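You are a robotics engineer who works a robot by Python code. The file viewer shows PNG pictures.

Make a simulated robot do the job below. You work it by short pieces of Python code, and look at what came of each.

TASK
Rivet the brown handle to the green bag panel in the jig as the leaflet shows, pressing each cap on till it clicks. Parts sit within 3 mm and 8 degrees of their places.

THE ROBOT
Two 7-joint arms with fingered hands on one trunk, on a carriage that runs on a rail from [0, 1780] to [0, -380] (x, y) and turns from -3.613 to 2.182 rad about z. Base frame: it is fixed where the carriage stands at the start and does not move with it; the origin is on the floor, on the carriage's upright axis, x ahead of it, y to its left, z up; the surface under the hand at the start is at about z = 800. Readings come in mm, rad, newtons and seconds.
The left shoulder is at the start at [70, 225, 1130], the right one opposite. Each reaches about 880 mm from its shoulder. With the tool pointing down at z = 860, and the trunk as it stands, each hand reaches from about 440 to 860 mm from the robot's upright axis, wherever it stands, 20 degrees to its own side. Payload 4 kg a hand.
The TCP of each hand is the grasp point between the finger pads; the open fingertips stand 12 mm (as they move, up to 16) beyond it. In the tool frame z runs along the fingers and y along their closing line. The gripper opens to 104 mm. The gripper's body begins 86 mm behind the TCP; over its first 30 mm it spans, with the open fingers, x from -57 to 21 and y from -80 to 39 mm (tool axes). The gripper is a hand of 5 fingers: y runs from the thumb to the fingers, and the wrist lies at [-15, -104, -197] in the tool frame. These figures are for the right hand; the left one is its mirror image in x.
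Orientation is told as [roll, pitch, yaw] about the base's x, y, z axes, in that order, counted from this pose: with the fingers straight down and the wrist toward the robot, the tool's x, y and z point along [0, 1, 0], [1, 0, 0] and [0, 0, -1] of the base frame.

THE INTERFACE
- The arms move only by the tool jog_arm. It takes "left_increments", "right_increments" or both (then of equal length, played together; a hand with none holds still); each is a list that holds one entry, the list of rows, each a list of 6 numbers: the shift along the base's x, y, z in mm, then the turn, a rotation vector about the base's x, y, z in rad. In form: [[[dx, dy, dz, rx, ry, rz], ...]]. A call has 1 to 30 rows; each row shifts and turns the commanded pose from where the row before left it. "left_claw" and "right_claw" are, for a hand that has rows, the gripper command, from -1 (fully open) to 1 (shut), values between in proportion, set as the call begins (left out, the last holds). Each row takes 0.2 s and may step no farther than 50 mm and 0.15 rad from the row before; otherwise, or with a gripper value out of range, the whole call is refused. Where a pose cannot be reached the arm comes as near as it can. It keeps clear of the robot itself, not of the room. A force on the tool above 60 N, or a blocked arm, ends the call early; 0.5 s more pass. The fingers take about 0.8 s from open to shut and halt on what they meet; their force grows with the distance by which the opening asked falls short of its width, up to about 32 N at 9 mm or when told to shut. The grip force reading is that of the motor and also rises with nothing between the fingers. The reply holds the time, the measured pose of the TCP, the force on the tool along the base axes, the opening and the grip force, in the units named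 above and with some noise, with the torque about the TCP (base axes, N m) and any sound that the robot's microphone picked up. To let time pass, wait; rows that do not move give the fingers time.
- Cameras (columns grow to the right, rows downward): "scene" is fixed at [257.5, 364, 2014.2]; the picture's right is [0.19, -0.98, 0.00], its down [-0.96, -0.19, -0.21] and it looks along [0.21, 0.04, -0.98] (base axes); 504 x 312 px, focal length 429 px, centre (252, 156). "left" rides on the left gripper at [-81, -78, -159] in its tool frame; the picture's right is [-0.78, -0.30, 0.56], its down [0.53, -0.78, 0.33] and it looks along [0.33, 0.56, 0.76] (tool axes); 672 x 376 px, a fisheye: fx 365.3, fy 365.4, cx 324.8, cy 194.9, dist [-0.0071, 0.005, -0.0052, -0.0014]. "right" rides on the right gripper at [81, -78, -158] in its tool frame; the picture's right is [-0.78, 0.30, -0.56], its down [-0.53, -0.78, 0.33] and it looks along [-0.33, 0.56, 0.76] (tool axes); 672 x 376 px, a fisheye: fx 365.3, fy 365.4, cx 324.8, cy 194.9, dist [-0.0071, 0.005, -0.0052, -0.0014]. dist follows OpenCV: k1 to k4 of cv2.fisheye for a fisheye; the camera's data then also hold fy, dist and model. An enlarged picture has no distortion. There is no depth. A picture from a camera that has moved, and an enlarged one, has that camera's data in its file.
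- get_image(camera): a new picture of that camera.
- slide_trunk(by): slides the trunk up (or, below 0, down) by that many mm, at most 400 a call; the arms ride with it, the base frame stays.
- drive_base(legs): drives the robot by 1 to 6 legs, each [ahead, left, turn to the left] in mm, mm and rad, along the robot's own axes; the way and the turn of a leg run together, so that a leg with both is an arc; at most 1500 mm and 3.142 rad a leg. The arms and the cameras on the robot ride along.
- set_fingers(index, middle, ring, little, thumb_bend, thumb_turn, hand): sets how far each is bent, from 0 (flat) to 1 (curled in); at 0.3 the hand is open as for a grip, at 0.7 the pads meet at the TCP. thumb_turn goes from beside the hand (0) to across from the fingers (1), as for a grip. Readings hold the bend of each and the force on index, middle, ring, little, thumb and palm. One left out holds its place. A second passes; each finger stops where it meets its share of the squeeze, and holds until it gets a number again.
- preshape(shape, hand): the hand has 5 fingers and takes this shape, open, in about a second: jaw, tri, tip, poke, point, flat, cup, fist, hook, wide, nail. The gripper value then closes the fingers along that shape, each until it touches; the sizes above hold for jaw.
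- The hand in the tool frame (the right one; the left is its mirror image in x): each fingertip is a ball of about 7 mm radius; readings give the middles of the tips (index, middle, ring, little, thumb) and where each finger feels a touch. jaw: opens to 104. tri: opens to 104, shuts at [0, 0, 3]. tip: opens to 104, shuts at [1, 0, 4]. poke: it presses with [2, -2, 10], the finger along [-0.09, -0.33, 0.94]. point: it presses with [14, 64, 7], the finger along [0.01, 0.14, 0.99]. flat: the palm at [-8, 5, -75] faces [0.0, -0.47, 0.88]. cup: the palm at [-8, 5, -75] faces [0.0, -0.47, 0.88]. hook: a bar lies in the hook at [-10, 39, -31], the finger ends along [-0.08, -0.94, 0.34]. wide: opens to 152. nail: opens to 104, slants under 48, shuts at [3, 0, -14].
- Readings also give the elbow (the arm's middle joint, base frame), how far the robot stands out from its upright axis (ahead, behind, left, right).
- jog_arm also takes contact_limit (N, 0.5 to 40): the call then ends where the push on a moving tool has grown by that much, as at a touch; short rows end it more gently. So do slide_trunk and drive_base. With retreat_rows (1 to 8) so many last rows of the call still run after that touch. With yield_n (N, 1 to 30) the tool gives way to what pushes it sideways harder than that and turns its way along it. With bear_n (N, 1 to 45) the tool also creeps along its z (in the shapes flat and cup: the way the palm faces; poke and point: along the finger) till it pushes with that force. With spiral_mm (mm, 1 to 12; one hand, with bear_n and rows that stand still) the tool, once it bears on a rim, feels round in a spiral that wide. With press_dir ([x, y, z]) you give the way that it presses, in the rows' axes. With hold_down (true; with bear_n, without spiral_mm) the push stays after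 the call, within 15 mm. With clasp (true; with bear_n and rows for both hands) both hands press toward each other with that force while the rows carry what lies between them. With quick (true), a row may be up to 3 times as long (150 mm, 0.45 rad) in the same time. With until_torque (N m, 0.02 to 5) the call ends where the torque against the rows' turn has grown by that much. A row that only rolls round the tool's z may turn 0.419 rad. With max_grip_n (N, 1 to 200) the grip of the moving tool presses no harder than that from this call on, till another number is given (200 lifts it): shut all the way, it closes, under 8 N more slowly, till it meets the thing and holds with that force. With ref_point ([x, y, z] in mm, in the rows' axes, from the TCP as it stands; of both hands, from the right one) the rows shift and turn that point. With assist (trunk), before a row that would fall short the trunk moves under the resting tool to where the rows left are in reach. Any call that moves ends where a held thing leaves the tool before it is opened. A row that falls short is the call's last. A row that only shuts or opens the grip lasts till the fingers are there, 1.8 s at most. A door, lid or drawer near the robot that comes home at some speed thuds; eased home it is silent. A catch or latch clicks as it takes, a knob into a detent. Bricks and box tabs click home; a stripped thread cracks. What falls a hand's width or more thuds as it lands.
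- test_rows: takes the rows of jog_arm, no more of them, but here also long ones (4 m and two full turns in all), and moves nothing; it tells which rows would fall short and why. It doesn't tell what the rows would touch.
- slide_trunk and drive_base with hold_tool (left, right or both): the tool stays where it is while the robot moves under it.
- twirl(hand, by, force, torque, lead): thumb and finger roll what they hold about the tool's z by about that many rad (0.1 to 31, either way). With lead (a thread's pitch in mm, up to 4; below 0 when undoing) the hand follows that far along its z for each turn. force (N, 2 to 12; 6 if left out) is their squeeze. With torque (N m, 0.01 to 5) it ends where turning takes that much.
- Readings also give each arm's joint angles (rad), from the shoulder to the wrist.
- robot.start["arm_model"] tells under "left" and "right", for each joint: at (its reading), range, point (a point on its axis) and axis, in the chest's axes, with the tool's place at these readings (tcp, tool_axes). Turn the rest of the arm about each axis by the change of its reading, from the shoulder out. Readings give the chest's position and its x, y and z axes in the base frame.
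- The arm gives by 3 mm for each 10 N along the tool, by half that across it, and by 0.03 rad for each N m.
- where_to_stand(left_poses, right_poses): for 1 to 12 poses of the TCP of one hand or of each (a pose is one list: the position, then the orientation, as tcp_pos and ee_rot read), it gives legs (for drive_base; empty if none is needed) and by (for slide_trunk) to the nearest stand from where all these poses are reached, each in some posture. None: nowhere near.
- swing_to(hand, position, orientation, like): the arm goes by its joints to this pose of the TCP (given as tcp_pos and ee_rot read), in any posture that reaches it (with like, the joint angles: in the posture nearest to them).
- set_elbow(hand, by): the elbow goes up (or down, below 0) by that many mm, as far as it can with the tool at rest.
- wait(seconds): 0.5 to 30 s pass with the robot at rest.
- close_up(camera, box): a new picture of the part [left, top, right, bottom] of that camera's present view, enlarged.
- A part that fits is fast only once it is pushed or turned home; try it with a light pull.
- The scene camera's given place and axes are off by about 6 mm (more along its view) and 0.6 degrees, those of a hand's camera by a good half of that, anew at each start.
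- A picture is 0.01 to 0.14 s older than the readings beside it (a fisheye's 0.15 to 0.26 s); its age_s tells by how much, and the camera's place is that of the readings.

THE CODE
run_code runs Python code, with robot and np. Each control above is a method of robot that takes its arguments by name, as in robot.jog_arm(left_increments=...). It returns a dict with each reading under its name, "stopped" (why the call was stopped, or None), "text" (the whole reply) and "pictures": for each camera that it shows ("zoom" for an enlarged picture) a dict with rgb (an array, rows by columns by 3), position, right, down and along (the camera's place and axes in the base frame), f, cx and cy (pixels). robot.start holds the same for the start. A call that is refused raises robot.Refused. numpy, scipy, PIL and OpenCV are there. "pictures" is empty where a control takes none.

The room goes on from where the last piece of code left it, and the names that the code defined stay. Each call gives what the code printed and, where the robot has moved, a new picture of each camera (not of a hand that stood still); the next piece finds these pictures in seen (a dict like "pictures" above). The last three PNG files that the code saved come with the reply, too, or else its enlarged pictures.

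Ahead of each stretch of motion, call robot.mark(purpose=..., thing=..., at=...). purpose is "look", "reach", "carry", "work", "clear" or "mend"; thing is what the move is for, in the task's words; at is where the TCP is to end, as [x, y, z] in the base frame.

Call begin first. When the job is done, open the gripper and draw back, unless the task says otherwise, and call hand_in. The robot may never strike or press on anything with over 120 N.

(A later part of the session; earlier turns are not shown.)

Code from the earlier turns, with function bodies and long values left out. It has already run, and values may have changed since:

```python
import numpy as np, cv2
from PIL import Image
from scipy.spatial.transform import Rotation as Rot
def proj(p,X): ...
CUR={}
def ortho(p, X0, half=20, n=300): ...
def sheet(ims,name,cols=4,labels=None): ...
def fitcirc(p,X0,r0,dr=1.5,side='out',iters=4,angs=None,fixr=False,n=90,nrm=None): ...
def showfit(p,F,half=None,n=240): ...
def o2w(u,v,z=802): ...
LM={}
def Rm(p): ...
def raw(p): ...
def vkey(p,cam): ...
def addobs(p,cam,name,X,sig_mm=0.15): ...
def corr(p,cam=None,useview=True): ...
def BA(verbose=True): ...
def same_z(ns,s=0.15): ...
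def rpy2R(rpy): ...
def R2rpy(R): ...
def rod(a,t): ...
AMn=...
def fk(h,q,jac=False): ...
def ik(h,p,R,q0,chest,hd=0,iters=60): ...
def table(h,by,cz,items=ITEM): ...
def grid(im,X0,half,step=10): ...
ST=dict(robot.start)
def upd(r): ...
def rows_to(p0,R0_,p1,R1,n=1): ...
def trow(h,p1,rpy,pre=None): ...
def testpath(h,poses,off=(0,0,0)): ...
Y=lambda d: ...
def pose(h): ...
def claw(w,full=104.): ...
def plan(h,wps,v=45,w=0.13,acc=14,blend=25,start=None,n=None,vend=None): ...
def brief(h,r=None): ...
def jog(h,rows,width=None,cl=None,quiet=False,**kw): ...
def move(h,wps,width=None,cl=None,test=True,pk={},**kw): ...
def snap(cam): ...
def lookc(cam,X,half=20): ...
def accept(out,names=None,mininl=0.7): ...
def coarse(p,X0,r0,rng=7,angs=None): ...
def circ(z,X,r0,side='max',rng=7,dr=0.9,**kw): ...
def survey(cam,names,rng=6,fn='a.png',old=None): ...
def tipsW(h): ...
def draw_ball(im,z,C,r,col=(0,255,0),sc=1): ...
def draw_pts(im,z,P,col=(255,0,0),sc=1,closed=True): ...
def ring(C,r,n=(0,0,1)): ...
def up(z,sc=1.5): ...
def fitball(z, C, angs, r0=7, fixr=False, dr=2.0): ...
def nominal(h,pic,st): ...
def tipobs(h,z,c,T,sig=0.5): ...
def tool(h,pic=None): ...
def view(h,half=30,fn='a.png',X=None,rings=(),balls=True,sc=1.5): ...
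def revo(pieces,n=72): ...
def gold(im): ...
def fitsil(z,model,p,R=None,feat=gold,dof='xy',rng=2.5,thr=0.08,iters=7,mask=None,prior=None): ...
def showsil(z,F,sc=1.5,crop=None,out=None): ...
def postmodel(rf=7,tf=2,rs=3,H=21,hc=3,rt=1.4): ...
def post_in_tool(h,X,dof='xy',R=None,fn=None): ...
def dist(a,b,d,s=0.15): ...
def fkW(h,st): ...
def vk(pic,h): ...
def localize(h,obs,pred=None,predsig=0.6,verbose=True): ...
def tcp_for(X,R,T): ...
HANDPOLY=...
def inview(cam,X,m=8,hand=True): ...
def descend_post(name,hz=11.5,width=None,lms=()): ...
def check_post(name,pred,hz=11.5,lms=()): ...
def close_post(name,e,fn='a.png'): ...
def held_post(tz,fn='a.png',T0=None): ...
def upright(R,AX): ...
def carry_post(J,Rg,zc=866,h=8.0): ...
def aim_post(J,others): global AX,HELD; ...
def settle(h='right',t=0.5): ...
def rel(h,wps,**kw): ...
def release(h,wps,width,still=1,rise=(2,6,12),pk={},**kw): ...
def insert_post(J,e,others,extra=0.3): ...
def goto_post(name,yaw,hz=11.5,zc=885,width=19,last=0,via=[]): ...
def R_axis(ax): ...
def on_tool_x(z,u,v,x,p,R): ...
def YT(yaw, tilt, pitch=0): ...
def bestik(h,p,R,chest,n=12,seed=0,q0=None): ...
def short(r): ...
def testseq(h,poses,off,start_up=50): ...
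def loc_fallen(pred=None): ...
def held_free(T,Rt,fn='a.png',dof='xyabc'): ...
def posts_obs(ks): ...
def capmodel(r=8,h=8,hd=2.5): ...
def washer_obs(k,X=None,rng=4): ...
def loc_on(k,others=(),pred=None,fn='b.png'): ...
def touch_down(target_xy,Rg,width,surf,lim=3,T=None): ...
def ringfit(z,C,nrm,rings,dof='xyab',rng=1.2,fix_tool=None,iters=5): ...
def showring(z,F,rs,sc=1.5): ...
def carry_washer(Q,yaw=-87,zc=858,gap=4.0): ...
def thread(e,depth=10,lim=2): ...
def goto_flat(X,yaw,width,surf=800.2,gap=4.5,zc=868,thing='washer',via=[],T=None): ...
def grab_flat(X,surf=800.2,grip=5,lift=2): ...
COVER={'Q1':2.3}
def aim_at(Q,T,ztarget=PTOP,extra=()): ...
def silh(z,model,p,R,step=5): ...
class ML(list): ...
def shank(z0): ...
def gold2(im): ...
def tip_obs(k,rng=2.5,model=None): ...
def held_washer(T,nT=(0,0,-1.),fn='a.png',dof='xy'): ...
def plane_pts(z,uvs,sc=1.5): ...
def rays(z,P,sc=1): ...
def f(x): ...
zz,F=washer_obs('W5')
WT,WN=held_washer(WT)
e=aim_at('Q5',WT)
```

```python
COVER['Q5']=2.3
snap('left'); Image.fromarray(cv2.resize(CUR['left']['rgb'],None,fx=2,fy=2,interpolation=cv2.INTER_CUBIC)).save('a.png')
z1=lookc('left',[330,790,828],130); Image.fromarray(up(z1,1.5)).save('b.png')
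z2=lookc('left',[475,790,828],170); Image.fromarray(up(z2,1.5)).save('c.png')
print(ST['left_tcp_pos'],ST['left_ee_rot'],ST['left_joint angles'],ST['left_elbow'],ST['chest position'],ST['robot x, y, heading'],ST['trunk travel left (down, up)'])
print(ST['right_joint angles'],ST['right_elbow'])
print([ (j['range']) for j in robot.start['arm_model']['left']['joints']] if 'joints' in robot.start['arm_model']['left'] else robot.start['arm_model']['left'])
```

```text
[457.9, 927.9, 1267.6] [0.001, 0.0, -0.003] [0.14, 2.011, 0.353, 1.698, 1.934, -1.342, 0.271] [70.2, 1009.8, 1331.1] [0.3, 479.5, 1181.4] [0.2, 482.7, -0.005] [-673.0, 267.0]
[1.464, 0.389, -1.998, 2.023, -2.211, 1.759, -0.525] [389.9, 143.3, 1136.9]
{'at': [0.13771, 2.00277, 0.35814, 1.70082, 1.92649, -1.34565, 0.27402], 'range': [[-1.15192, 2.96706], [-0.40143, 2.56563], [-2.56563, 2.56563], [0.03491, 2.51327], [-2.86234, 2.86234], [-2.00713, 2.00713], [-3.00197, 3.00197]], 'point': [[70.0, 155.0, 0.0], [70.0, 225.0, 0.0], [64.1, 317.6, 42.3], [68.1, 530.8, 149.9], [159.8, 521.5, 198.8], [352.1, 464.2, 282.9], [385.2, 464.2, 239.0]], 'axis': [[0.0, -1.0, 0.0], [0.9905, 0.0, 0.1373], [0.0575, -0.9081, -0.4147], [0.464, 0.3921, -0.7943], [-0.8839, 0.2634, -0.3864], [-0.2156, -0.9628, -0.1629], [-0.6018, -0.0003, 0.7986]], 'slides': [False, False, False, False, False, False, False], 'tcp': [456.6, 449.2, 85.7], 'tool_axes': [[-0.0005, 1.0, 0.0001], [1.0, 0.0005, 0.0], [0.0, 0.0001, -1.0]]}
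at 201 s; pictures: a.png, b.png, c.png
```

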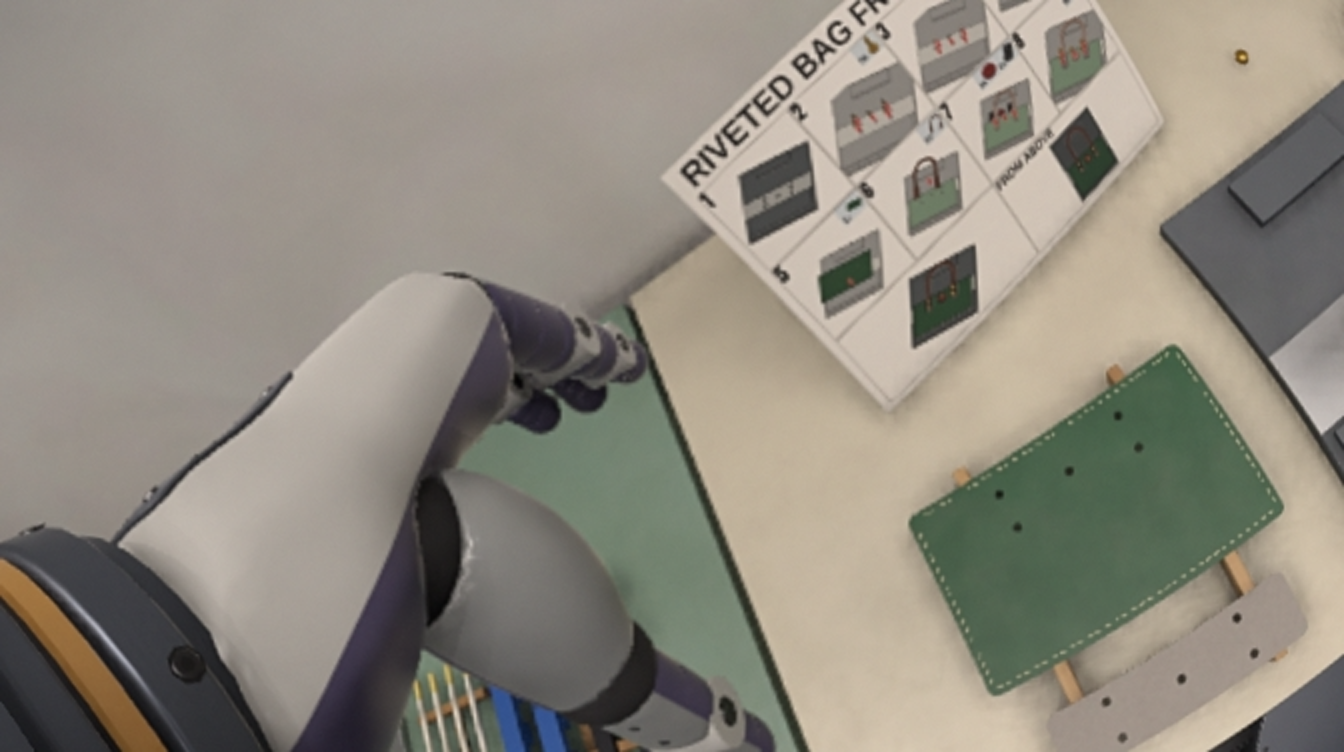

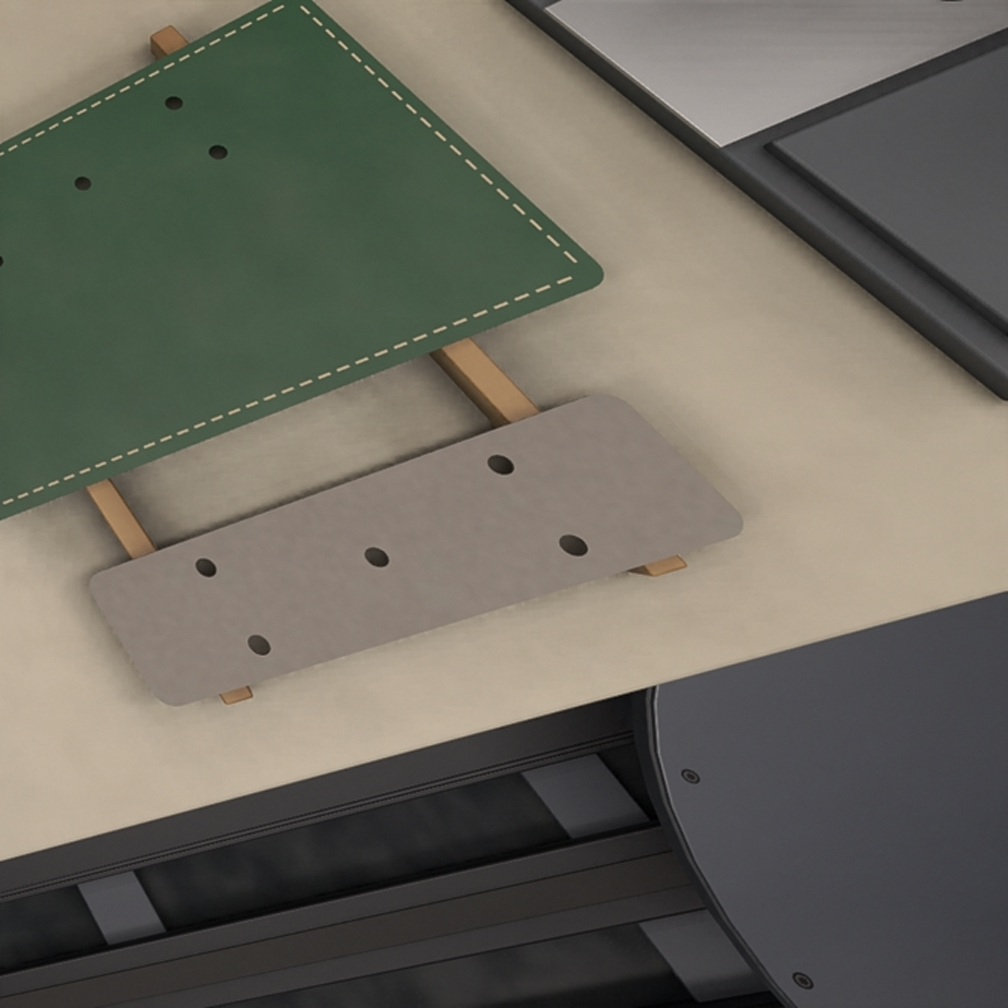

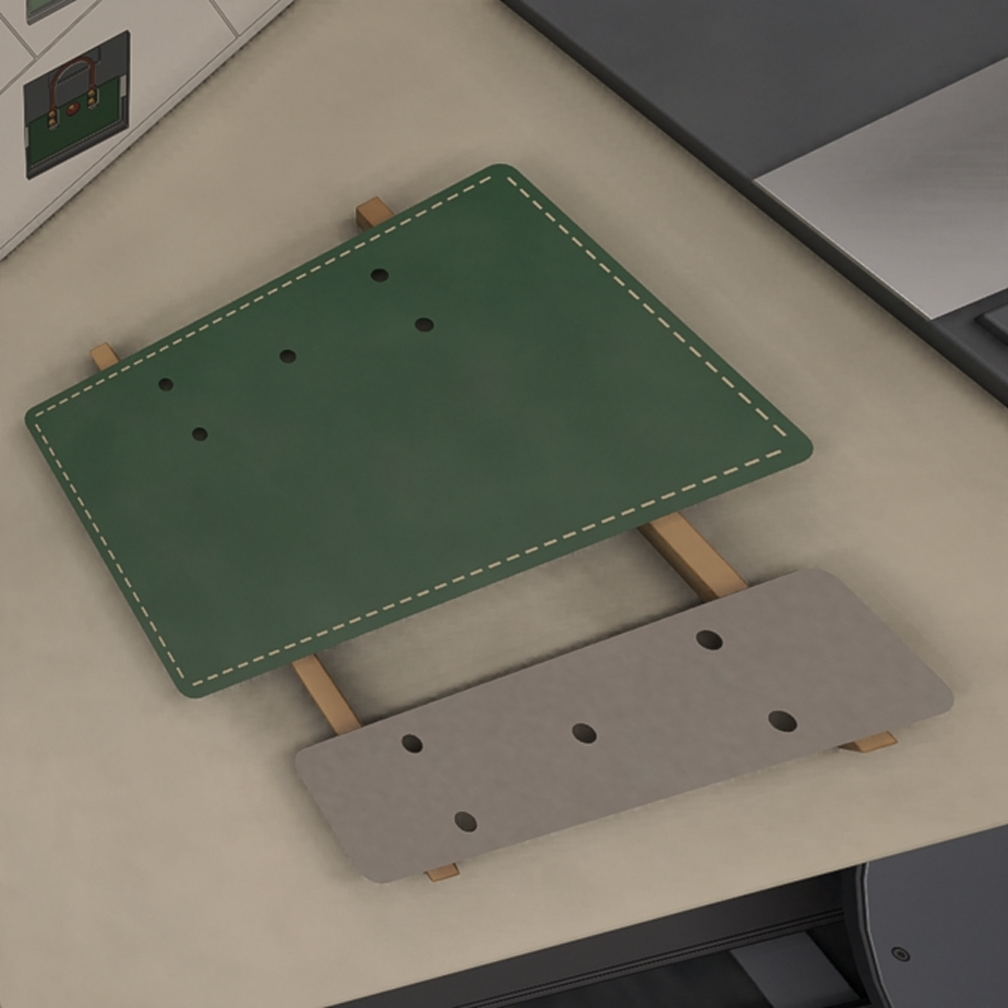

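```python
def marg(h,p,R,by,cz,hd=0,n=6,q0=None,seed=0):
    rng=np.random.default_rng(seed); lo,hi=AMn[h]['rng'].T; best=(-1,None,None)
    for i in range(n):
        q,e_,mg,P=ik(h,p,R,q0 if (i==0 and q0 is not None) else rng.uniform(lo,hi),np.array([0,by,cz]),hd)
        if e_<1 and mg>best[0]: best=(mg,q,P)
    return best
import itertools,time
t0=time.time()
qL=np.array(ST['left_joint angles']); qR=np.array(ST['right_joint angles'])
for h,q0 in(('left',qL),('right',qR)):
  for yaw in(0,180):
    for cz in(1181,1300,1420):
        row=[]
        for by in(300,480,610,790,1000,1200):
            a=marg(h,[328,790.5,829],Y(yaw),by,cz,q0=q0,n=4)[0]; b=marg(h,[459,430.5,828],Y(yaw),by,cz,q0=q0,n=4)[0]
            row.append('%d: %.2f/%.2f'%(by,a,b))
        print(h,yaw,cz,' | '.join(row))
print(time.time()-t0)
```

```text
left 0 1181 300: 0.38/-1.00 | 480: -1.00/-1.00 | 610: -1.00/-1.00 | 790: -1.00/-1.00 | 1000: -1.00/-1.00 | 1200: -1.00/-1.00
left 0 1300 300: 0.63/-1.00 | 480: 0.29/-1.00 | 610: 0.24/-1.00 | 790: -1.00/-1.00 | 1000: -1.00/-1.00 | 1200: -1.00/-1.00
left 0 1420 300: 0.67/-1.00 | 480: 0.68/-1.00 | 610: 0.64/-1.00 | 790: -1.00/-1.00 | 1000: -1.00/-1.00 | 1200: -1.00/-1.00
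left 180 1181 300: 0.25/0.42 | 480: 0.38/0.37 | 610: -1.00/-1.00 | 790: -1.00/-1.00 | 1000: -1.00/-1.00 | 1200: -1.00/-1.00
left 180 1300 300: 0.07/0.47 | 480: 0.14/0.25 | 610: 0.30/-1.00 | 790: 0.61/-1.00 | 1000: -1.00/-1.00 | 1200: -1.00/-1.00
left 180 1420 300: 0.65/0.51 | 480: 0.43/-1.00 | 610: 0.50/-1.00 | 790: 0.50/-1.00 | 1000: -1.00/-1.00 | 1200: -1.00/-1.00
right 0 1181 300: -1.00/0.30 | 480: -1.00/0.32 | 610: 0.06/0.18 | 790: 0.20/0.35 | 1000: -1.00/0.51 | 1200: 0.18/0.50
right 0 1300 300: -1.00/0.26 | 480: -1.00/0.09 | 610: 0.08/-1.00 | 790: 0.14/0.12 | 1000: -1.00/0.48 | 1200: 0.14/-1.00
right 0 1420 300: -1.00/0.17 | 480: -1.00/-1.00 | 610: 0.05/-1.00 | 790: -1.00/0.06 | 1000: -1.00/0.59 | 1200: 0.10/-1.00
right 180 1181 300: -1.00/0.10 | 480: -1.00/0.42 | 610: 0.13/0.40 | 790: 0.55/0.30 | 1000: 0.45/0.21 | 1200: 0.28/-1.00
right 180 1300 300: -1.00/-1.00 | 480: -1.00/0.45 | 610: 0.06/0.47 | 790: 0.61/0.40 | 1000: 0.52/0.34 | 1200: 0.49/-1.00
right 180 1420 300: -1.00/-1.00 | 480: -1.00/0.21 | 610: -1.00/0.51 | 790: 0.50/0.50 | 1000: 0.60/-1.00 | 1200: 0.64/-1.00
34.57598519325256
at 201 s; pictures: none, as the robot has not moved
```

```python
def P6(p,R): return [float(x) for x in np.r_[p,R2rpy(R)]]
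def wts(L=None,Rr=None):
    a={}
    if L: a['left_poses']=[P6(*x) for x in L]
    if Rr: a['right_poses']=[P6(*x) for x in Rr]
    r=robot.where_to_stand(**a); return r['text'].replace('\n',' | ')[:260]
for yaw in(0,180):
    ps=[([328,790.5,829],Y(yaw)),([328,790.5,880],Y(yaw)),([459,430.5,880],Y(yaw)),([459,430.5,828],Y(yaw))]
    print('L',yaw,wts(L=ps)); print('R',yaw,wts(Rr=ps))
    print(' L pick',wts(L=ps[:2])); print(' R pick',wts(Rr=ps[:2]))
for yl,yr in((0,0),):
    print('panel pick',wts(L=[([475,942,828],Y(yl))],Rr=[([475,639,828],Y(yr))]))
    print('panel place',wts(L=[([415,582,828],Y(yl))],Rr=[([415,279,828],Y(yr))]))
```

```text
L 0 legs: [[-0.1, -73.8, 0.0]] | by: 0.0
R 0 legs: [[-0.4, 150.0, 0.0]] | by: 0.0
 L pick legs: [] | by: 100.0
 R pick legs: [[-0.4, 150.0, 0.0]] | by: 0.0
L 180 legs: [[0.0, 0.0, -0.262]] | by: 0.0
R 180 legs: [[-0.5, 226.2, 0.0]] | by: 0.0
 L pick legs: [] | by: 0.0
 R pick legs: [[-0.5, 226.2, 0.0]] | by: 0.0
panel pick legs: [] | by: 0.0
panel place legs: [] | by: 0.0
at 201 s; pictures: scene
```

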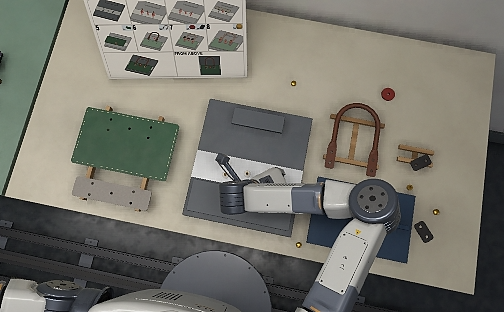

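```python
def rodB(ax,th):
    K=np.array([[0,-ax[2],ax[1]],[ax[2],0,-ax[0]],[-ax[1],ax[0],0]])
    return np.eye(3)+np.sin(th)[:,None,None]*K+(1-np.cos(th))[:,None,None]*(K@K)
def fkB(h,Q):
    m=AMn[h]; N=len(Q); R=np.tile(np.eye(3),(N,1,1)); t=np.zeros((N,3)); P=[];A=[]
    for i in range(7):
        ax=m['ax'][i]/np.linalg.norm(m['ax'][i])
        P.append(R@m['pt'][i]+t); A.append(R@ax)
        Ri=rodB(ax,Q[:,i]-m['at'][i]); t=np.einsum('nij,nj->ni',R,m['pt'][i]-Ri@m['pt'][i])+t; R=R@Ri
    p=R@m['tcp']+t; P=np.stack(P,1);A=np.stack(A,1)
    J=np.concatenate([np.cross(A,p[:,None]-P)/300,A],2).transpose(0,2,1)
    return p,R@m['T'],P,J
def ikB(h,p,R,by,cz,hd=0,N=80,it=45,Q0=None,seed=0):
    Rc=rod([0,0,1],hd); ch=np.array([0,by,cz]); p=Rc.T@(np.array(p)-ch); R=Rc.T@R
    lo,hi=AMn[h]['rng'].T; Q=np.random.default_rng(seed).uniform(lo,hi,(N,7)) if Q0 is None else np.array(Q0,float).reshape(-1,7)
    for k in range(it):
        pp,RR_,P,J=fkB(h,Q)
        E=np.c_[(p-pp)/300,Rot.from_matrix(R@RR_.transpose(0,2,1)).as_rotvec()]
        Ji=J.transpose(0,2,1)@np.linalg.inv(J@J.transpose(0,2,1)+1e-3*np.eye(6))
        g=(np.exp(-(Q-lo)/0.25)-np.exp(-(hi-Q)/0.25))*(0.5 if k<it-6 else 0)
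        dq=(Ji@E[...,None])[...,0]+((np.eye(7)-Ji@J)@g[...,None])[...,0]
        Q=np.clip(Q+dq*np.minimum(1,0.5/np.maximum(np.abs(dq).max(1),1e-9))[:,None],lo,hi)
    pp,RR_,P,J=fkB(h,Q); err=np.linalg.norm(p-pp,axis=1)+300*Rot.from_matrix(R@RR_.transpose(0,2,1)).magnitude()
    mg=np.minimum(Q-lo,hi-Q).min(1); ok=err<1
    # clearance of elbow, forearm and wrist from the trunk's axis
    cl=np.min([np.linalg.norm((P[:,3]*(1-s_)+P[:,5]*s_)[:,:2],axis=1) for s_ in(0,.33,.66,1)],0)
    o=np.argsort(-np.where(ok,mg,-1)); o=o[:ok.sum()]
    return Q[o],mg[o],cl[o],P[o]@Rc.T+ch
def bm(h,p,R,by,cz,hd=0,mincl=220):
    Q,mg,cl,P=ikB(h,p,R,by,cz,hd,N=40); k=(cl>mincl)&(P[:,3,2]>950)
    return (mg[k][0],Q[k][0],P[k][0]) if k.any() else (-1,None,None)
t0=time.time()
for h in('left','right'):
  for yaw in(0,180):
    for cz in(1181,1300,1420):
        print(h,yaw,cz,' | '.join('%d: %5.2f/%5.2f'%(by,bm(h,[328,790.5,829],Y(yaw),by,cz)[0],bm(h,[459,430.5,828],Y(yaw),by,cz)[0]) for by in(300,400,480,610,700,790,1000)))
print(time.time()-t0)
```

```text
left 0 1181 300:  0.38/ 0.31 | 400:  0.13/ 0.44 | 480: -1.00/ 0.52 | 610: -1.00/ 0.25 | 700:  0.02/-1.00 | 790:  0.20/-1.00 | 1000:  0.07/-1.00
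left 0 1300 300:  0.63/ 0.56 | 400:  0.41/ 0.65 | 480:  0.29/ 0.59 | 610:  0.24/ 0.24 | 700:  0.31/-1.00 | 790:  0.34/-1.00 | 1000:  0.16/-1.00
left 0 1420 300:  0.72/ 0.93 | 400:  0.79/ 0.75 | 480:  0.68/ 0.53 | 610:  0.64/ 0.11 | 700:  0.70/-1.00 | 790:  0.65/-1.00 | 1000: -1.00/-1.00
left 180 1181 300:  0.30/ 0.47 | 400:  0.33/ 0.48 | 480:  0.41/ 0.38 | 610:  0.54/-1.00 | 700:  0.61/-1.00 | 790:  0.64/-1.00 | 1000:  0.03/-1.00
left 180 1300 300:  0.50/ 0.54 | 400:  0.53/ 0.49 | 480:  0.56/ 0.26 | 610:  0.62/-1.00 | 700:  0.65/-1.00 | 790:  0.61/-1.00 | 1000: -1.00/-1.00
left 180 1420 300:  0.68/ 0.52 | 400:  0.69/-1.00 | 480:  0.69/-1.00 | 610:  0.70/-1.00 | 700:  0.71/-1.00 | 790:  0.50/-1.00 | 1000: -1.00/-1.00
right 0 1181 300: -1.00/ 0.37 | 400: -1.00/ 0.52 | 480: -1.00/ 0.41 | 610:  0.12/ 0.28 | 700:  0.29/ 0.29 | 790:  0.20/ 0.39 | 1000: -1.00/ 0.89
right 0 1300 300: -1.00/ 0.38 | 400: -1.00/ 0.60 | 480: -1.00/ 0.65 | 610:  0.25/ 0.54 | 700:  0.29/ 0.55 | 790:  0.33/ 0.64 | 1000:  0.24/ 1.13
right 0 1420 300: -1.00/ 0.29 | 400: -1.00/ 0.59 | 480: -1.00/ 0.80 | 610:  0.05/ 0.91 | 700:  0.07/ 0.92 | 790:  0.65/ 1.01 | 1000:  0.64/ 0.92
right 180 1181 300: -1.00/ 0.10 | 400: -1.00/ 0.43 | 480: -1.00/ 0.48 | 610:  0.13/ 0.43 | 700:  0.41/ 0.38 | 790:  0.64/ 0.33 | 1000:  0.51/ 0.44
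right 180 1300 300: -1.00/-1.00 | 400: -1.00/ 0.33 | 480: -1.00/ 0.53 | 610:  0.06/ 0.54 | 700:  0.37/ 0.51 | 790:  0.61/ 0.44 | 1000:  0.61/ 0.38
right 180 1420 300: -1.00/-1.00 | 400: -1.00/-1.00 | 480: -1.00/ 0.20 | 610: -1.00/ 0.56 | 700:  0.21/ 0.54 | 790:  0.50/ 0.53 | 1000:  0.70/-1.00
18.817579984664917
at 201 s; pictures: none, as the robot has not moved
```

```python
for tilt in(0,20):
  for cz in(1300,1360,1420):
    out=[]
    for by in(430,480,550,610,700,790):
        v=[bm('left',[475,942,828],YT(0,-tilt),by,cz)[0],bm('right',[475,639,828],YT(0,tilt),by,cz)[0],bm('left',[415,582,828],YT(0,-tilt),by,cz)[0],bm('right',[415,279,828],YT(0,tilt),by,cz)[0]]
        out.append('%d: %.2f,%.2f/%.2f,%.2f'%(by,*v))
    print(tilt,cz,' | '.join(out))
print(YT(0,20))
```

```text
0 1300 430: 1.00,0.13/0.44,0.44 | 480: 0.87,0.29/0.48,0.42 | 550: 0.73,0.50/0.57,0.44 | 610: 0.65,0.64/0.54,0.49 | 700: 0.58,0.68/0.42,0.63 | 790: 0.59,0.59/0.16,0.85
0 1360 430: 1.17,0.08/0.61,0.61 | 480: 1.04,0.25/0.65,0.60 | 550: 0.90,0.47/0.72,0.61 | 610: 0.81,0.63/0.63,0.66 | 700: 0.75,0.83/0.41,0.80 | 790: 0.76,0.76/0.13,1.01
0 1420 430: 1.08,-1.00/0.81,0.81 | 480: 1.23,0.17/0.85,0.80 | 550: 1.10,0.40/0.79,0.82 | 610: 1.02,0.58/0.63,0.87 | 700: 0.95,0.81/0.37,1.00 | 790: 0.96,0.96/0.05,1.08
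20 1300 430: 1.11,0.34/0.47,0.47 | 480: 1.04,0.48/0.48,0.48 | 550: 0.91,0.68/0.53,0.55 | 610: 0.79,0.76/0.61,0.63 | 700: 0.67,0.65/0.62,0.83 | 790: 0.62,0.62/0.36,1.08
20 1360 430: 1.01,0.29/0.65,0.65 | 480: 1.14,0.44/0.66,0.67 | 550: 1.09,0.64/0.71,0.73 | 610: 0.96,0.80/0.79,0.81 | 700: 0.84,0.83/0.60,0.92 | 790: 0.80,0.80/0.33,1.01
20 1420 430: 0.71,0.20/0.86,0.86 | 480: 0.95,0.37/0.87,0.88 | 550: 1.17,0.57/0.92,0.94 | 610: 1.12,0.73/0.79,0.90 | 700: 0.98,0.95/0.54,0.94 | 790: 1.01,1.01/0.27,0.94
[[ 0.    1.    0.  ]
 [ 0.94  0.    0.34]
 [ 0.34  0.   -0.94]]
at 201 s; pictures: none, as the robot has not moved
```

```python
p,R=tool('right')
robot.mark(purpose='clear',thing='washer',at=[460,215,900])
r=release('right',[(np.r_[p[:2],866],None),([460,215,880],Y(0))],28,still=2,rise=(3,8,14),pk=dict(v=46,acc=11,blend=26))
robot.mark(purpose='reach',thing='grey strip',at=[328,790,840])
r=upd(robot.slide_trunk(by=230,hold_tool='both')); brief('left',r); brief('right')
print(ST['chest position'],ST['left_joint angles'],ST['right_joint angles'])
```

```text
right t 205.3 p [459.4, 215.8, 881.9] rpy [0.007, -0.001, -0.006] F [0.5, -0.1, -0.7] w 27.0 g 0.0 ff [0.0, 0.1, 0.0, 0.1, 0.0, 0.0] idx [  2.   20.8 -12.9] th [  2.5 -22.1 -14.5] stop None
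   > right joints allow a turn about the tool's z of: [5.411, -0.698]
  cam-tool [458.86 218.98 880.68] [ 7.26 -0.89 -4.77]
left t 208.2 p [458.2, 928.0, 1267.2] rpy [0.001, 0.0, -0.003] F [-0.6, -0.8, 0.1] w 103.9 g 0.0 ff [0.0, 0.0, 0.0, 0.0, 0.0, 0.0] idx [-5.9 57.6  2.7] th [  0.3 -59.2   2. ] stop None
   > left hand out of reach, approached as far as the arm can: row 1
right t 208.2 p [460.2, 216.2, 880.8] rpy [0.007, -0.001, -0.006] F [0.4, 0.5, 0.2] w 27.0 g 0.1 ff [0.1, 0.0, 0.1, 0.0, 0.0, 0.0] idx [  2.   20.8 -12.9] th [  2.5 -22.1 -14.5] stop None
[0.2, 480.1, 1291.6] [0.351, 1.703, 0.101, 1.932, 1.623, -1.342, 0.382] [1.449, 1.08, -2.19, 2.112, -2.847, 0.904, -1.464]
at 208 s; pictures: scene, right
```

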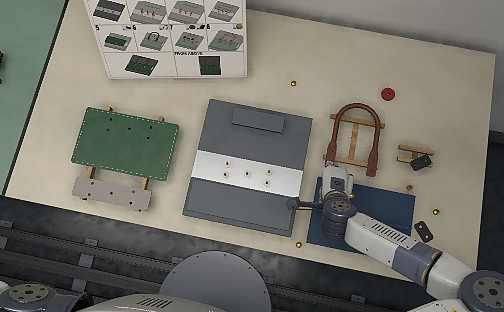

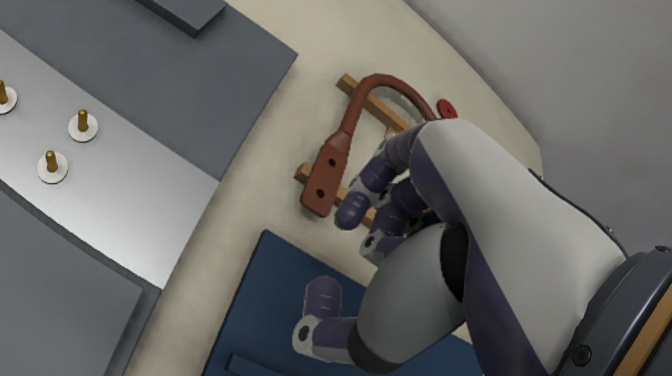

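```python
def sols(h,p,R,by,cz,hd=0):
    Q,mg,cl,P=ikB(h,p,R,by,cz,hd,N=120,it=70); seen_=[]
    for q,m_,c_,pp in zip(Q,mg,cl,P):
        if all(np.abs(q-s_).max()>0.5 for s_ in seen_): seen_.append(q); print('   ',q.round(2),'mg %.2f cl %d'%(m_,c_),'elbow',pp[3].round())
        if len(seen_)>=4: break
for cz in(1292,1400):
    print('cz',cz)
    print(' L strip'); sols('left',[328,790,829],YT(0,-7),480,cz)
    print(' L jig'); sols('left',[459,430,829],YT(0,-7),480,cz)
    print(' R now'); sols('right',[460,216,881],Y(0),480,cz)
    print(' R panel pick'); sols('right',[475,639,828],YT(0,20),610,cz)
    print(' R panel place'); sols('right',[415,279,828],YT(0,20),610,cz)
    print(' L panel place'); sols('left',[415,582,828],YT(0,-20),610,cz)
print(AMn['right']['rng']); print(r['text'])
```

```text
cz 1292
 L strip
    [-0.24  1.37 -0.74  2.21 -0.09 -0.67  1.56] mg 0.31 cl 414 elbow [  65. 1035. 1210.]
    [-0.68  0.67  0.09  2.21  0.44 -0.82  0.42] mg 0.31 cl 397 elbow [ -80.  918. 1073.]
    [ 0.31  1.43 -1.35  2.21 -0.18 -0.68  1.74] mg 0.31 cl 414 elbow [  95. 1039. 1229.]
    [-0.45 -0.08  0.5   2.21 -2.62  1.24  2.7 ] mg 0.25 cl 216 elbow [-61. 688. 978.]
 L jig
    [ 0.85  0.29 -1.61  1.74  0.19 -1.34  1.66] mg 0.67 cl 354 elbow [ 318.  784. 1073.]
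    [ 1.34  0.12 -2.19  1.74 -2.68  1.17 -0.94] mg 0.18 cl 354 elbow [ 398.  730. 1204.]
    [ 0.04 -0.12 -0.64  1.74  2.78  1.25 -2.47] mg 0.08 cl 200 elbow [101. 654. 957.]
 R now
    [ 0.55  1.12 -1.12  2.11  0.36 -1.04  1.18] mg 0.40 cl 451 elbow [ 163.  -43. 1156.]
    [ 0.13  0.93 -0.58  2.11  0.35 -1.14  0.87] mg 0.40 cl 445 elbow [ 115.  -11. 1084.]
    [ 0.38  1.07 -0.92  2.11 -2.78  1.07 -2.06] mg 0.08 cl 451 elbow [ 147.  -36. 1134.]
 R panel pick
    [ 0.43  0.37 -1.09  1.77  0.07 -1.09  1.31] mg 0.74 cl 349 elbow [ 213.  278. 1002.]
    [ 0.83  0.46 -1.6   1.77  0.16 -1.04  1.77] mg 0.74 cl 374 elbow [ 302.  253. 1081.]
 R panel place
    [ 0.53  1.37 -1.37  1.9   0.22 -0.25  1.55] mg 0.61 cl 516 elbow [ 117.   55. 1220.]
    [ 0.05  1.32 -0.81  1.9   0.55 -0.3   1.12] mg 0.61 cl 516 elbow [  88.   59. 1194.]
    [-0.38  0.88 -0.05  1.9   0.94 -0.67  0.32] mg 0.61 cl 474 elbow [   8.  123. 1083.]
    [-0.23  1.2  -0.43  1.9  -2.36  0.4  -2.38] mg 0.51 cl 507 elbow [  58.   71. 1160.]
 L panel place
    [ 0.18  0.34 -0.97  1.93 -0.08 -1.15  1.2 ] mg 0.59 cl 291 elbow [139. 932. 973.]
    [ 0.65  0.49 -1.51  1.93  0.02 -1.16  1.73] mg 0.59 cl 315 elbow [ 259.  978. 1047.]
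cz 1400
 L strip
    [-0.43  0.93 -0.46  1.86 -0.01 -0.5   1.08] mg 0.65 cl 414 elbow [  -2.  972. 1201.]
    [-0.14  1.12 -0.91  1.86 -0.28 -0.54  1.59] mg 0.65 cl 414 elbow [  59. 1003. 1236.]
    [ 0.28  1.19 -1.45  1.86 -0.43 -0.61  1.94] mg 0.65 cl 414 elbow [ 113. 1013. 1261.]
    [-0.56  0.64 -0.13  1.86  0.33 -0.55  0.44] mg 0.60 cl 396 elbow [ -58.  905. 1156.]
 L jig
    [ 0.62  0.22 -1.53  1.41 -0.02 -1.1   1.61] mg 0.62 cl 335 elbow [ 265.  759. 1126.]
    [-0.04 -0.23 -0.46  1.41 -0.48 -0.87  0.62] mg 0.17 cl 158 elbow [  75.  619. 1070.]
    [ 0.05 -0.08 -0.66  1.41  2.74  0.95 -2.31] mg 0.12 cl 212 elbow [ 104.  665. 1064.]
    [ 1.12  0.04 -2.27  1.41 -2.84  1.01 -0.89] mg 0.03 cl 354 elbow [ 370.  705. 1240.]
 R now
    [ 0.46  0.98 -1.23  1.83  0.14 -0.85  1.29] mg 0.68 cl 451 elbow [ 168.  -17. 1220.]
    [ 0.1   0.82 -0.71  1.83  0.17 -0.9   0.92] mg 0.68 cl 436 elbow [ 108.   15. 1162.]
 R panel pick
    [ 0.61  0.36 -1.51  1.44 -0.03 -0.8   1.74] mg 0.76 cl 362 elbow [ 258.  285. 1135.]
    [ 0.29  0.26 -1.01  1.44 -0.07 -0.78  1.25] mg 0.66 cl 321 elbow [ 174.  316. 1083.]
 R panel place
    [ 0.27  1.12 -1.19  1.56 -0.09 -0.14  1.7 ] mg 0.95 cl 513 elbow [ 122.   87. 1243.]
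    [ 0.1   1.07 -0.94  1.56  0.47 -0.16  1.04] mg 0.95 cl 507 elbow [ 100.   94. 1226.]
    [-0.09  0.98 -0.63  1.56  0.89 -0.25  0.47] mg 0.95 cl 493 elbow [  68.  110. 1199.]
    [-0.27  0.67 -0.14  1.56  1.04 -0.55 -0.04] mg 0.88 cl 433 elbow [  17.  177. 1136.]
 L panel place
    [ 0.49  0.41 -1.49  1.59 -0.16 -0.9   1.77] mg 0.81 cl 315 elbow [ 223.  951. 1119.]
    [ 0.13  0.29 -0.98  1.59 -0.19 -0.83  1.28] mg 0.69 cl 283 elbow [ 123.  916. 1073.]
[[-1.15  2.97]
 [-0.4   2.57]
 [-2.57  2.57]
 [ 0.03  2.51]
 [-2.86  2.86]
 [-2.01  2.01]
 [-3.    3.  ]]
time_s: 208.2
left_tcp_pos: [458.2, 928.0, 1267.2]
left_ee_rot: [0.001, 0.0, -0.003]
left_force: [-0.6, -0.8, 0.1]
left_torque: [-0.02, 0.04, 0.05]
left_width: 103.9
left_grasp_force: 0.0
left_shape: jaw
left_bend: [0.3, 0.3, 0.3, 0.3, 0.3, 0.97]
left_finger forces: [0.0, 0.0, 0.0, 0.0, 0.0, 0.0]
left_fingertips: [[-5.9, 57.6, 2.7], [11.0, 59.8, 4.1], [28.2, 59.9, 0.2], [42.9, 58.0, -18.9], [0.3, -59.2, 2.0]]
left_joint angles: [0.351, 1.703, 0.101, 1.932, 1.623, -1.342, 0.382]
left_elbow: [74.7, 1042.7, 1342.8]
left hand out of reach, approached as far as the arm can: row 1
right_tcp_pos: [460.2, 216.2, 880.8]
right_ee_rot: [0.007, -0.001, -0.006]
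right_force: [0.4, 0.5, 0.2]
right_torque: [-0.01, 0.0, -0.02]
right_width: 27.0
right_grasp_force: 0.1
right_shape: nail
right_bend: [0.71, 0.93, 0.95, 0.96, 0.5, 1.0]
right_finger forces: [0.1, 0.0, 0.1, 0.0, 0.0, 0.0]
right_fingertips: [[2.0, 20.8, -12.9], [-8.3, -3.5, -47.9], [-24.7, -7.0, -55.7], [-35.5, -7.4, -62.3], [2.5, -22.1, -14.5]]
right_joint angles: [1.449, 1.08, -2.19, 2.112, -2.847, 0.904, -1.464]
right_elbow: [241.4, -38.8, 1257.9]
trunk travel left (down, up): [-787.0, 153.0]
robot x, y, heading: [0.2, 482.7, -0.005]
stands out: [533.0, 228.0, 1521.0, 1080.0]
chest position: [0.2, 480.1, 1291.6]
chest axes: [[1.0, -0.0013, 0.0], [0.0013, 1.0, -0.0001], [0.0, 0.0001, 1.0]]
at 208 s; pictures: none, as the robot has not moved
```

```python
RS=YT(0,-7)
t=testpath('left',[([340,800,960],RS),([328,790.5,870],RS),([328,790.5,832],RS),([328,790.5,875],RS),([459,430,875],RS),([459,430,832],RS)])
print(t['text'])
snap('left'); o=survey('left',['S1','S2','S3','S4','S5','A1','A2','A3','A4','A5'])
print({k:LM[k] for k in LM if k[0] in 'SA'})
```

```text
every row is in reach
left fingertips at the last pose, as now bent (base frame): [[516.0, 424.0, 830.0], [517.0, 440.0, 827.0], [518.0, 458.0, 829.0], [515.0, 475.0, 846.0], [399.0, 430.0, 830.0]]
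S1 [342.16 850.93 830.72] d [-1.01  0.83] r 3.79 inl 1.0
S3 [326.27 791.14 830.74] d [-0.94  1.07] r 3.8 inl 1.0
S4 [342.31 731.38 830.71] d [-0.91  1.25] r 3.8 inl 1.0
S5 [310.38 731.3  830.73] d [-0.88  1.19] r 3.79 inl 1.0
A1 [533.34 851.19 828.75] d [-1.87  0.8 ] r 3.8 inl 0.99
A2 [501.49 851.18 828.75] d [-1.67  0.85] r 3.79 inl 1.0
A3 [517.6  791.42 828.76] d [-1.64  1.07] r 3.8 inl 1.0
A4 [533.43 731.68 828.72] d [-1.73  1.29] r 3.8 inl 1.0
A5 [501.7  731.63 828.75] d [-1.48  1.28] r 3.81 inl 1.0
{'A1': array([535.21, 850.39, 828.75]), 'A2': array([503.16, 850.33, 828.75]), 'A3': array([519.24, 790.35, 828.76]), 'A4': array([535.16, 730.4 , 828.72]), 'A5': array([503.17, 730.35, 828.75]), 'S1': array([343.17, 850.1 , 830.72]), 'S2': array([311.23, 850.09, 830.72]), 'S3': array([327.22, 790.08, 830.74]), 'S4': array([343.23, 730.12, 830.71]), 'S5': array([311.25, 730.11, 830.73])}
at 208 s; pictures: scene, a.png
```

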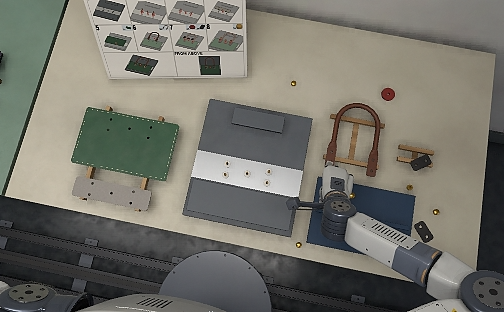

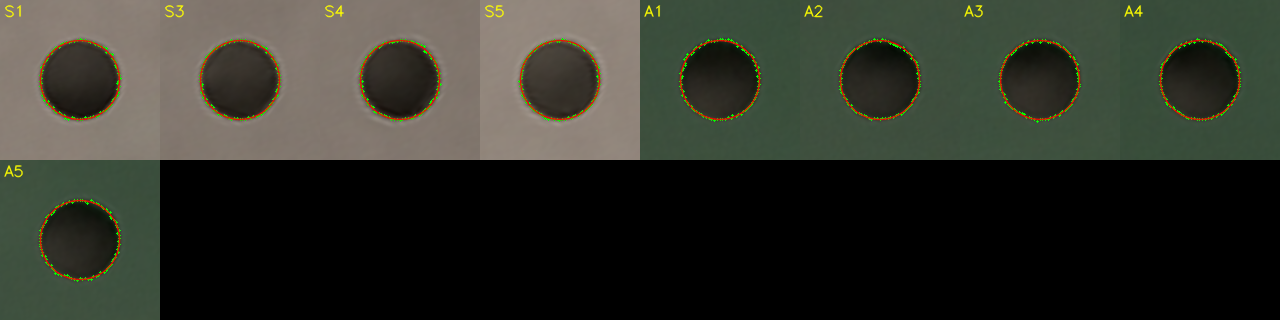

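```python
accept(o)
robot.mark(purpose='reach',thing='grey strip',at=[327,788,833])
r=move('left',[([335,795,940],RS),([327.2,788,868],RS)],width=74,pk=dict(v=46,acc=10,blend=40)); settle('left')
print(ST['left_joint angles'],ST['left_fingertips'],ST['chest position'])
o=survey('left',['S1','S2','S3','S4','S5','A1','A2','A3','A4','A5'],fn='b.png')
z=view('left',half=60)
```

```text
left t 211.5 p [325.4, 786.4, 868.5] rpy [-0.12, 0.001, 0.003] F [0.3, -0.2, -0.6] w 76.0 g 0.1 ff [0.1, 0.0, 0.0, 0.0, 0.0, 0.0] idx [-6.2 44.3  4.7] th [  0.2 -44.5   2.8] stop None
   > left joints allow a turn about the tool's z of: [0.524, -1.92]
[0.492, 1.513, -1.48, 2.32, -0.098, -0.714, 1.709] [[-6.2, 44.3, 4.7], [11.6, 43.9, 4.5], [26.6, 45.1, 0.5], [43.0, 45.8, -13.5], [0.2, -44.5, 2.8]] [0.1, 479.0, 1293.9]
S4 [342.09 731.22 830.71] d [-1.13  1.09] r 3.81 inl 1.0
S5 [310.42 731.15 830.73] d [-0.84  1.05] r 3.81 inl 1.0
A3 [516.32 790.85 828.76] d [-2.92  0.5 ] r 3.81 inl 1.0
A4 [531.95 731.47 828.72] d [-3.21  1.07] r 3.8 inl 0.96
A5 [500.38 731.45 828.75] d [-2.79  1.1 ] r 3.8 inl 1.0
at 212 s; pictures: scene, left, b.png, a.png
```

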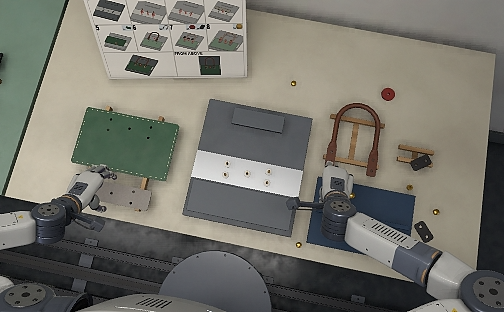

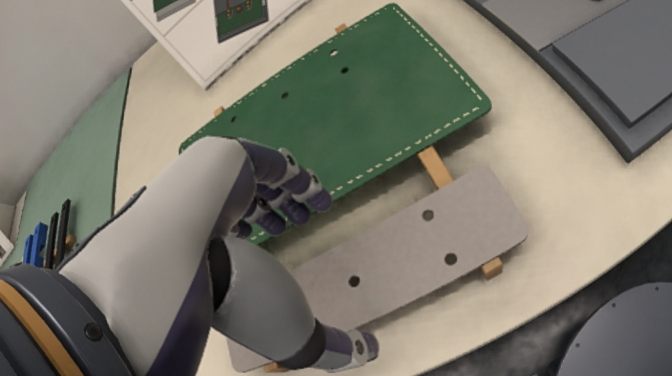

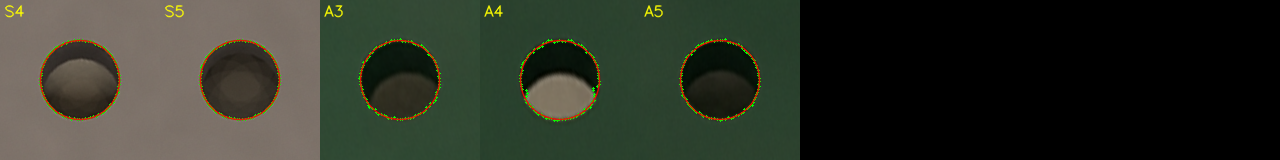

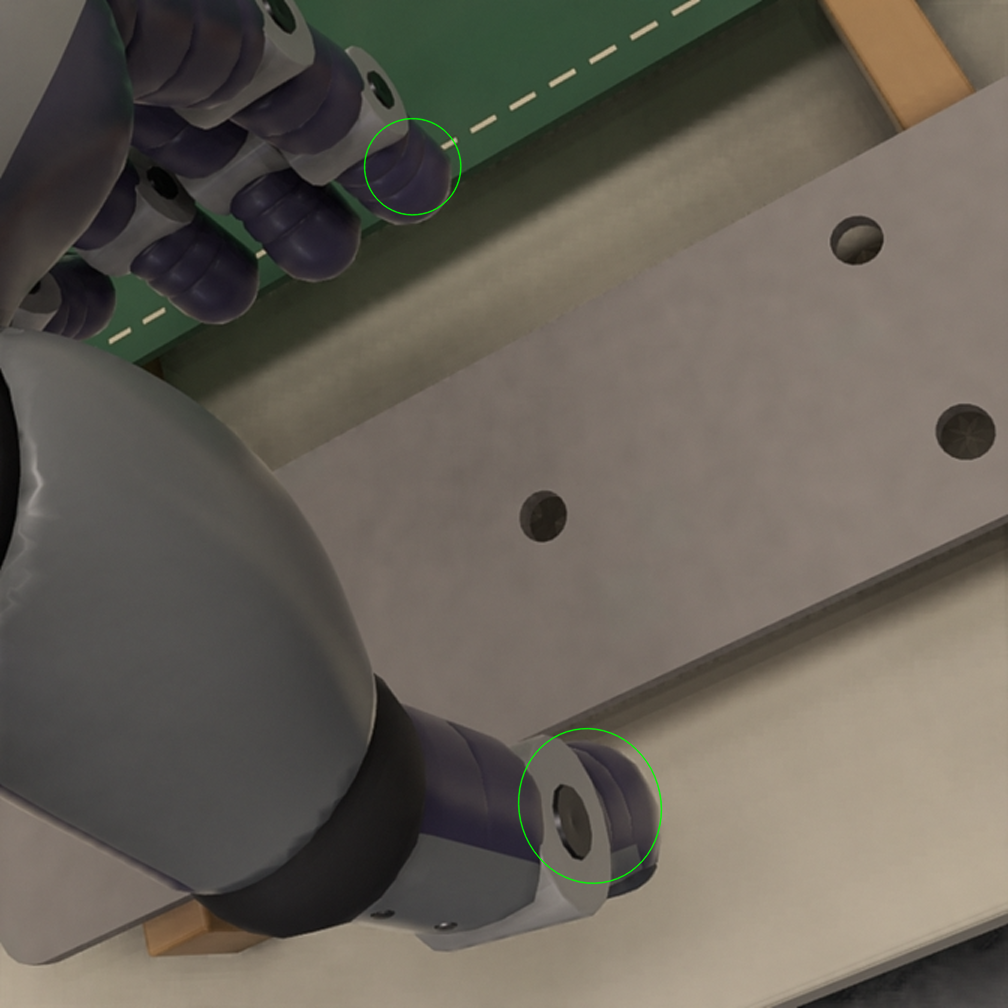

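```python
HANDPOLY_old=dict(HANDPOLY); HANDPOLY.pop('left',None)
o2=survey('left',['S3','A1','A2'],fn='b.png'); accept(o); accept(o2)
p,R=tool('left'); f=np.array(ST['left_fingertips']); ims=[];TB=[]
for i,an,r0 in((0,(-20,125),7),(1,(-10,150),7),(2,(-10,150),7),(4,(-85,15),8)):
    C=p+R@f[i]; zz=lookc('left',C,15)
    c,r_,P3=fitball(zz,C+0.8*zz['down'],an,r0,fixr=True,dr=2.2)
    im=up(zz,1); draw_ball(im,zz,c,r0); 
    for q in P3: u=proj(zz,q); cv2.circle(im,(int(u[0]),int(u[1])),2,(255,0,0),-1)
    ims.append(im[130:540,130:540]); TB.append((zz,c,f[i])); print(i,(c-p)@R-f[i])
sheet(ims,'a.png',4)
```

```text
S3 [326.22 790.46 830.74] d [-1.    0.38] r 3.8 inl 1.0
A1 [531.94 850.17 828.75] d [-3.27 -0.21] r 3.78 inl 0.97
A2 [501.01 855.26 828.75] d [-2.15  4.93] r 3.59 inl 0.47
0 [ 1.66 -0.37 -0.46]
1 [ 0.93  0.27 -0.65]
2 [ 2.01 -0.28 -1.03]
4 [ 1.03 -1.19  0.08]
at 212 s; pictures: b.png, a.png
```

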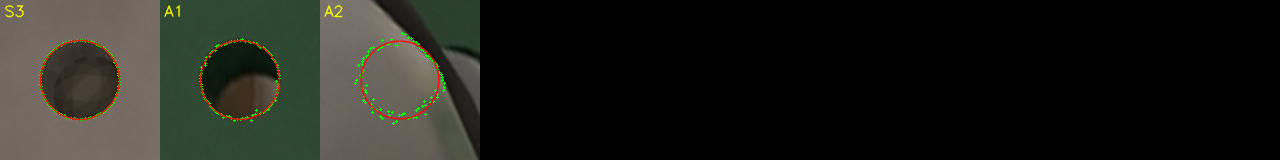

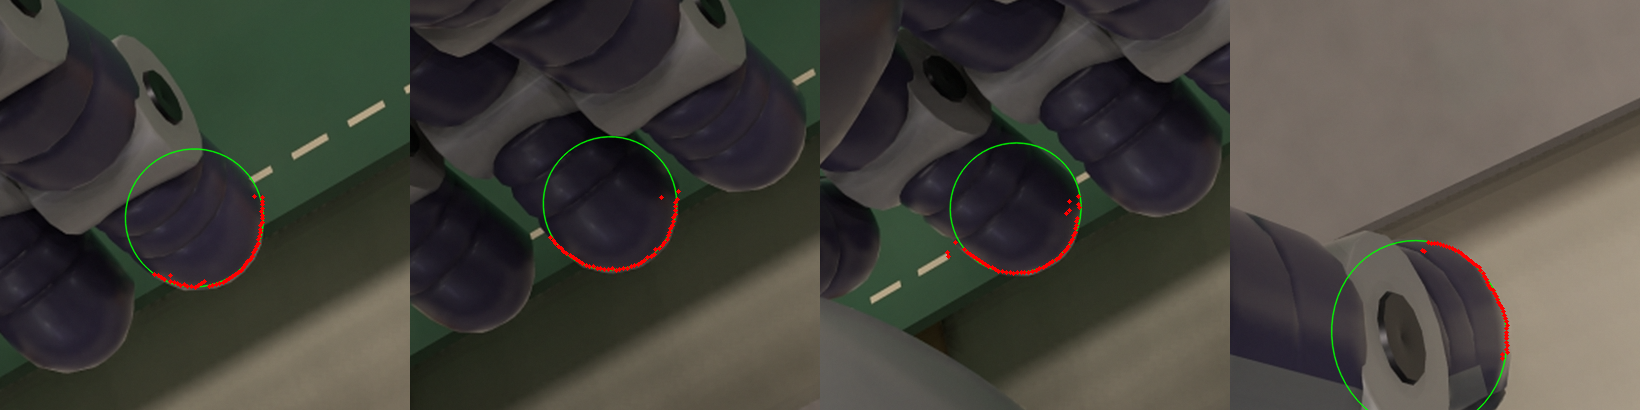

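```python
for zz,c,T in TB: tipobs('left',zz,c,T,0.6)
sd=BA(['S3','S4','S5','A3','A4','J3','J1','J5'])
p,R=tool('left'); print(p,R2rpy(R)*1000, ST['left_tcp_pos'],ST['left_ee_rot'])
zz=lookc('left',LM['S3']+[-10,-50,0],70); im=ortho(zz,LM['S3']+[0,-55,0],65,1000)
Image.fromarray(grid(im,LM['S3']+[0,-55,0],65)).save('a.png')
zt=lookc('left',LM['S3']+[-28,-45,-2],18); Image.fromarray(up(zt,1.5)).save('b.png')
```

```text
cost 40.6 n 128 rms 0.05 worst [('right', 'F', np.float64(0.29)), ('right', 'P1', np.float64(0.24)), ('right', 'Q2', np.float64(0.21)), ('right', 'P3', np.float64(0.2))]
scene [-0.34 -0.36 -4.2 ] [ 3.27 -9.46 -5.13] sd [1.58 2.52 0.82] [2.11 1.23 1.11]
left [-1.8  -2.38 -0.38] [ 6.21  0.94 -0.3 ] sd [0.44 0.52 0.94] [1.91 1.55 1.34]
right [-1.73  2.85  8.42] [ 0.99 -0.53  0.9 ] sd [0.4  0.4  0.71] [1.29 1.38 1.31]
A3 [519.93 790.13 826.11] +- [0.76 0.5  1.09] 4
A4 [535.78 730.13 826.04] +- [0.71 0.49 1.09] 4
J1 [475.51 490.06 819.59] +- [0.49 0.41 0.79] 2
J3 [459.42 430.05 819.6 ] +- [0.45 0.4  0.8 ] 2
J5 [443.43 370.12 819.6 ] +- [0.42 0.4  0.79] 5
S3 [327.84 790.06 827.91] +- [0.74 0.53 1.07] 4
S4 [343.82 730.09 827.9 ] +- [0.69 0.51 1.07] 4
S5 [311.81 730.08 827.92] +- [0.68 0.52 1.07] 4
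[325.3  786.74 868.43] [-121.5     0.85    1.77] [325.5, 786.4, 868.6] [-0.12, 0.001, 0.003]
at 212 s; pictures: a.png, b.png
```

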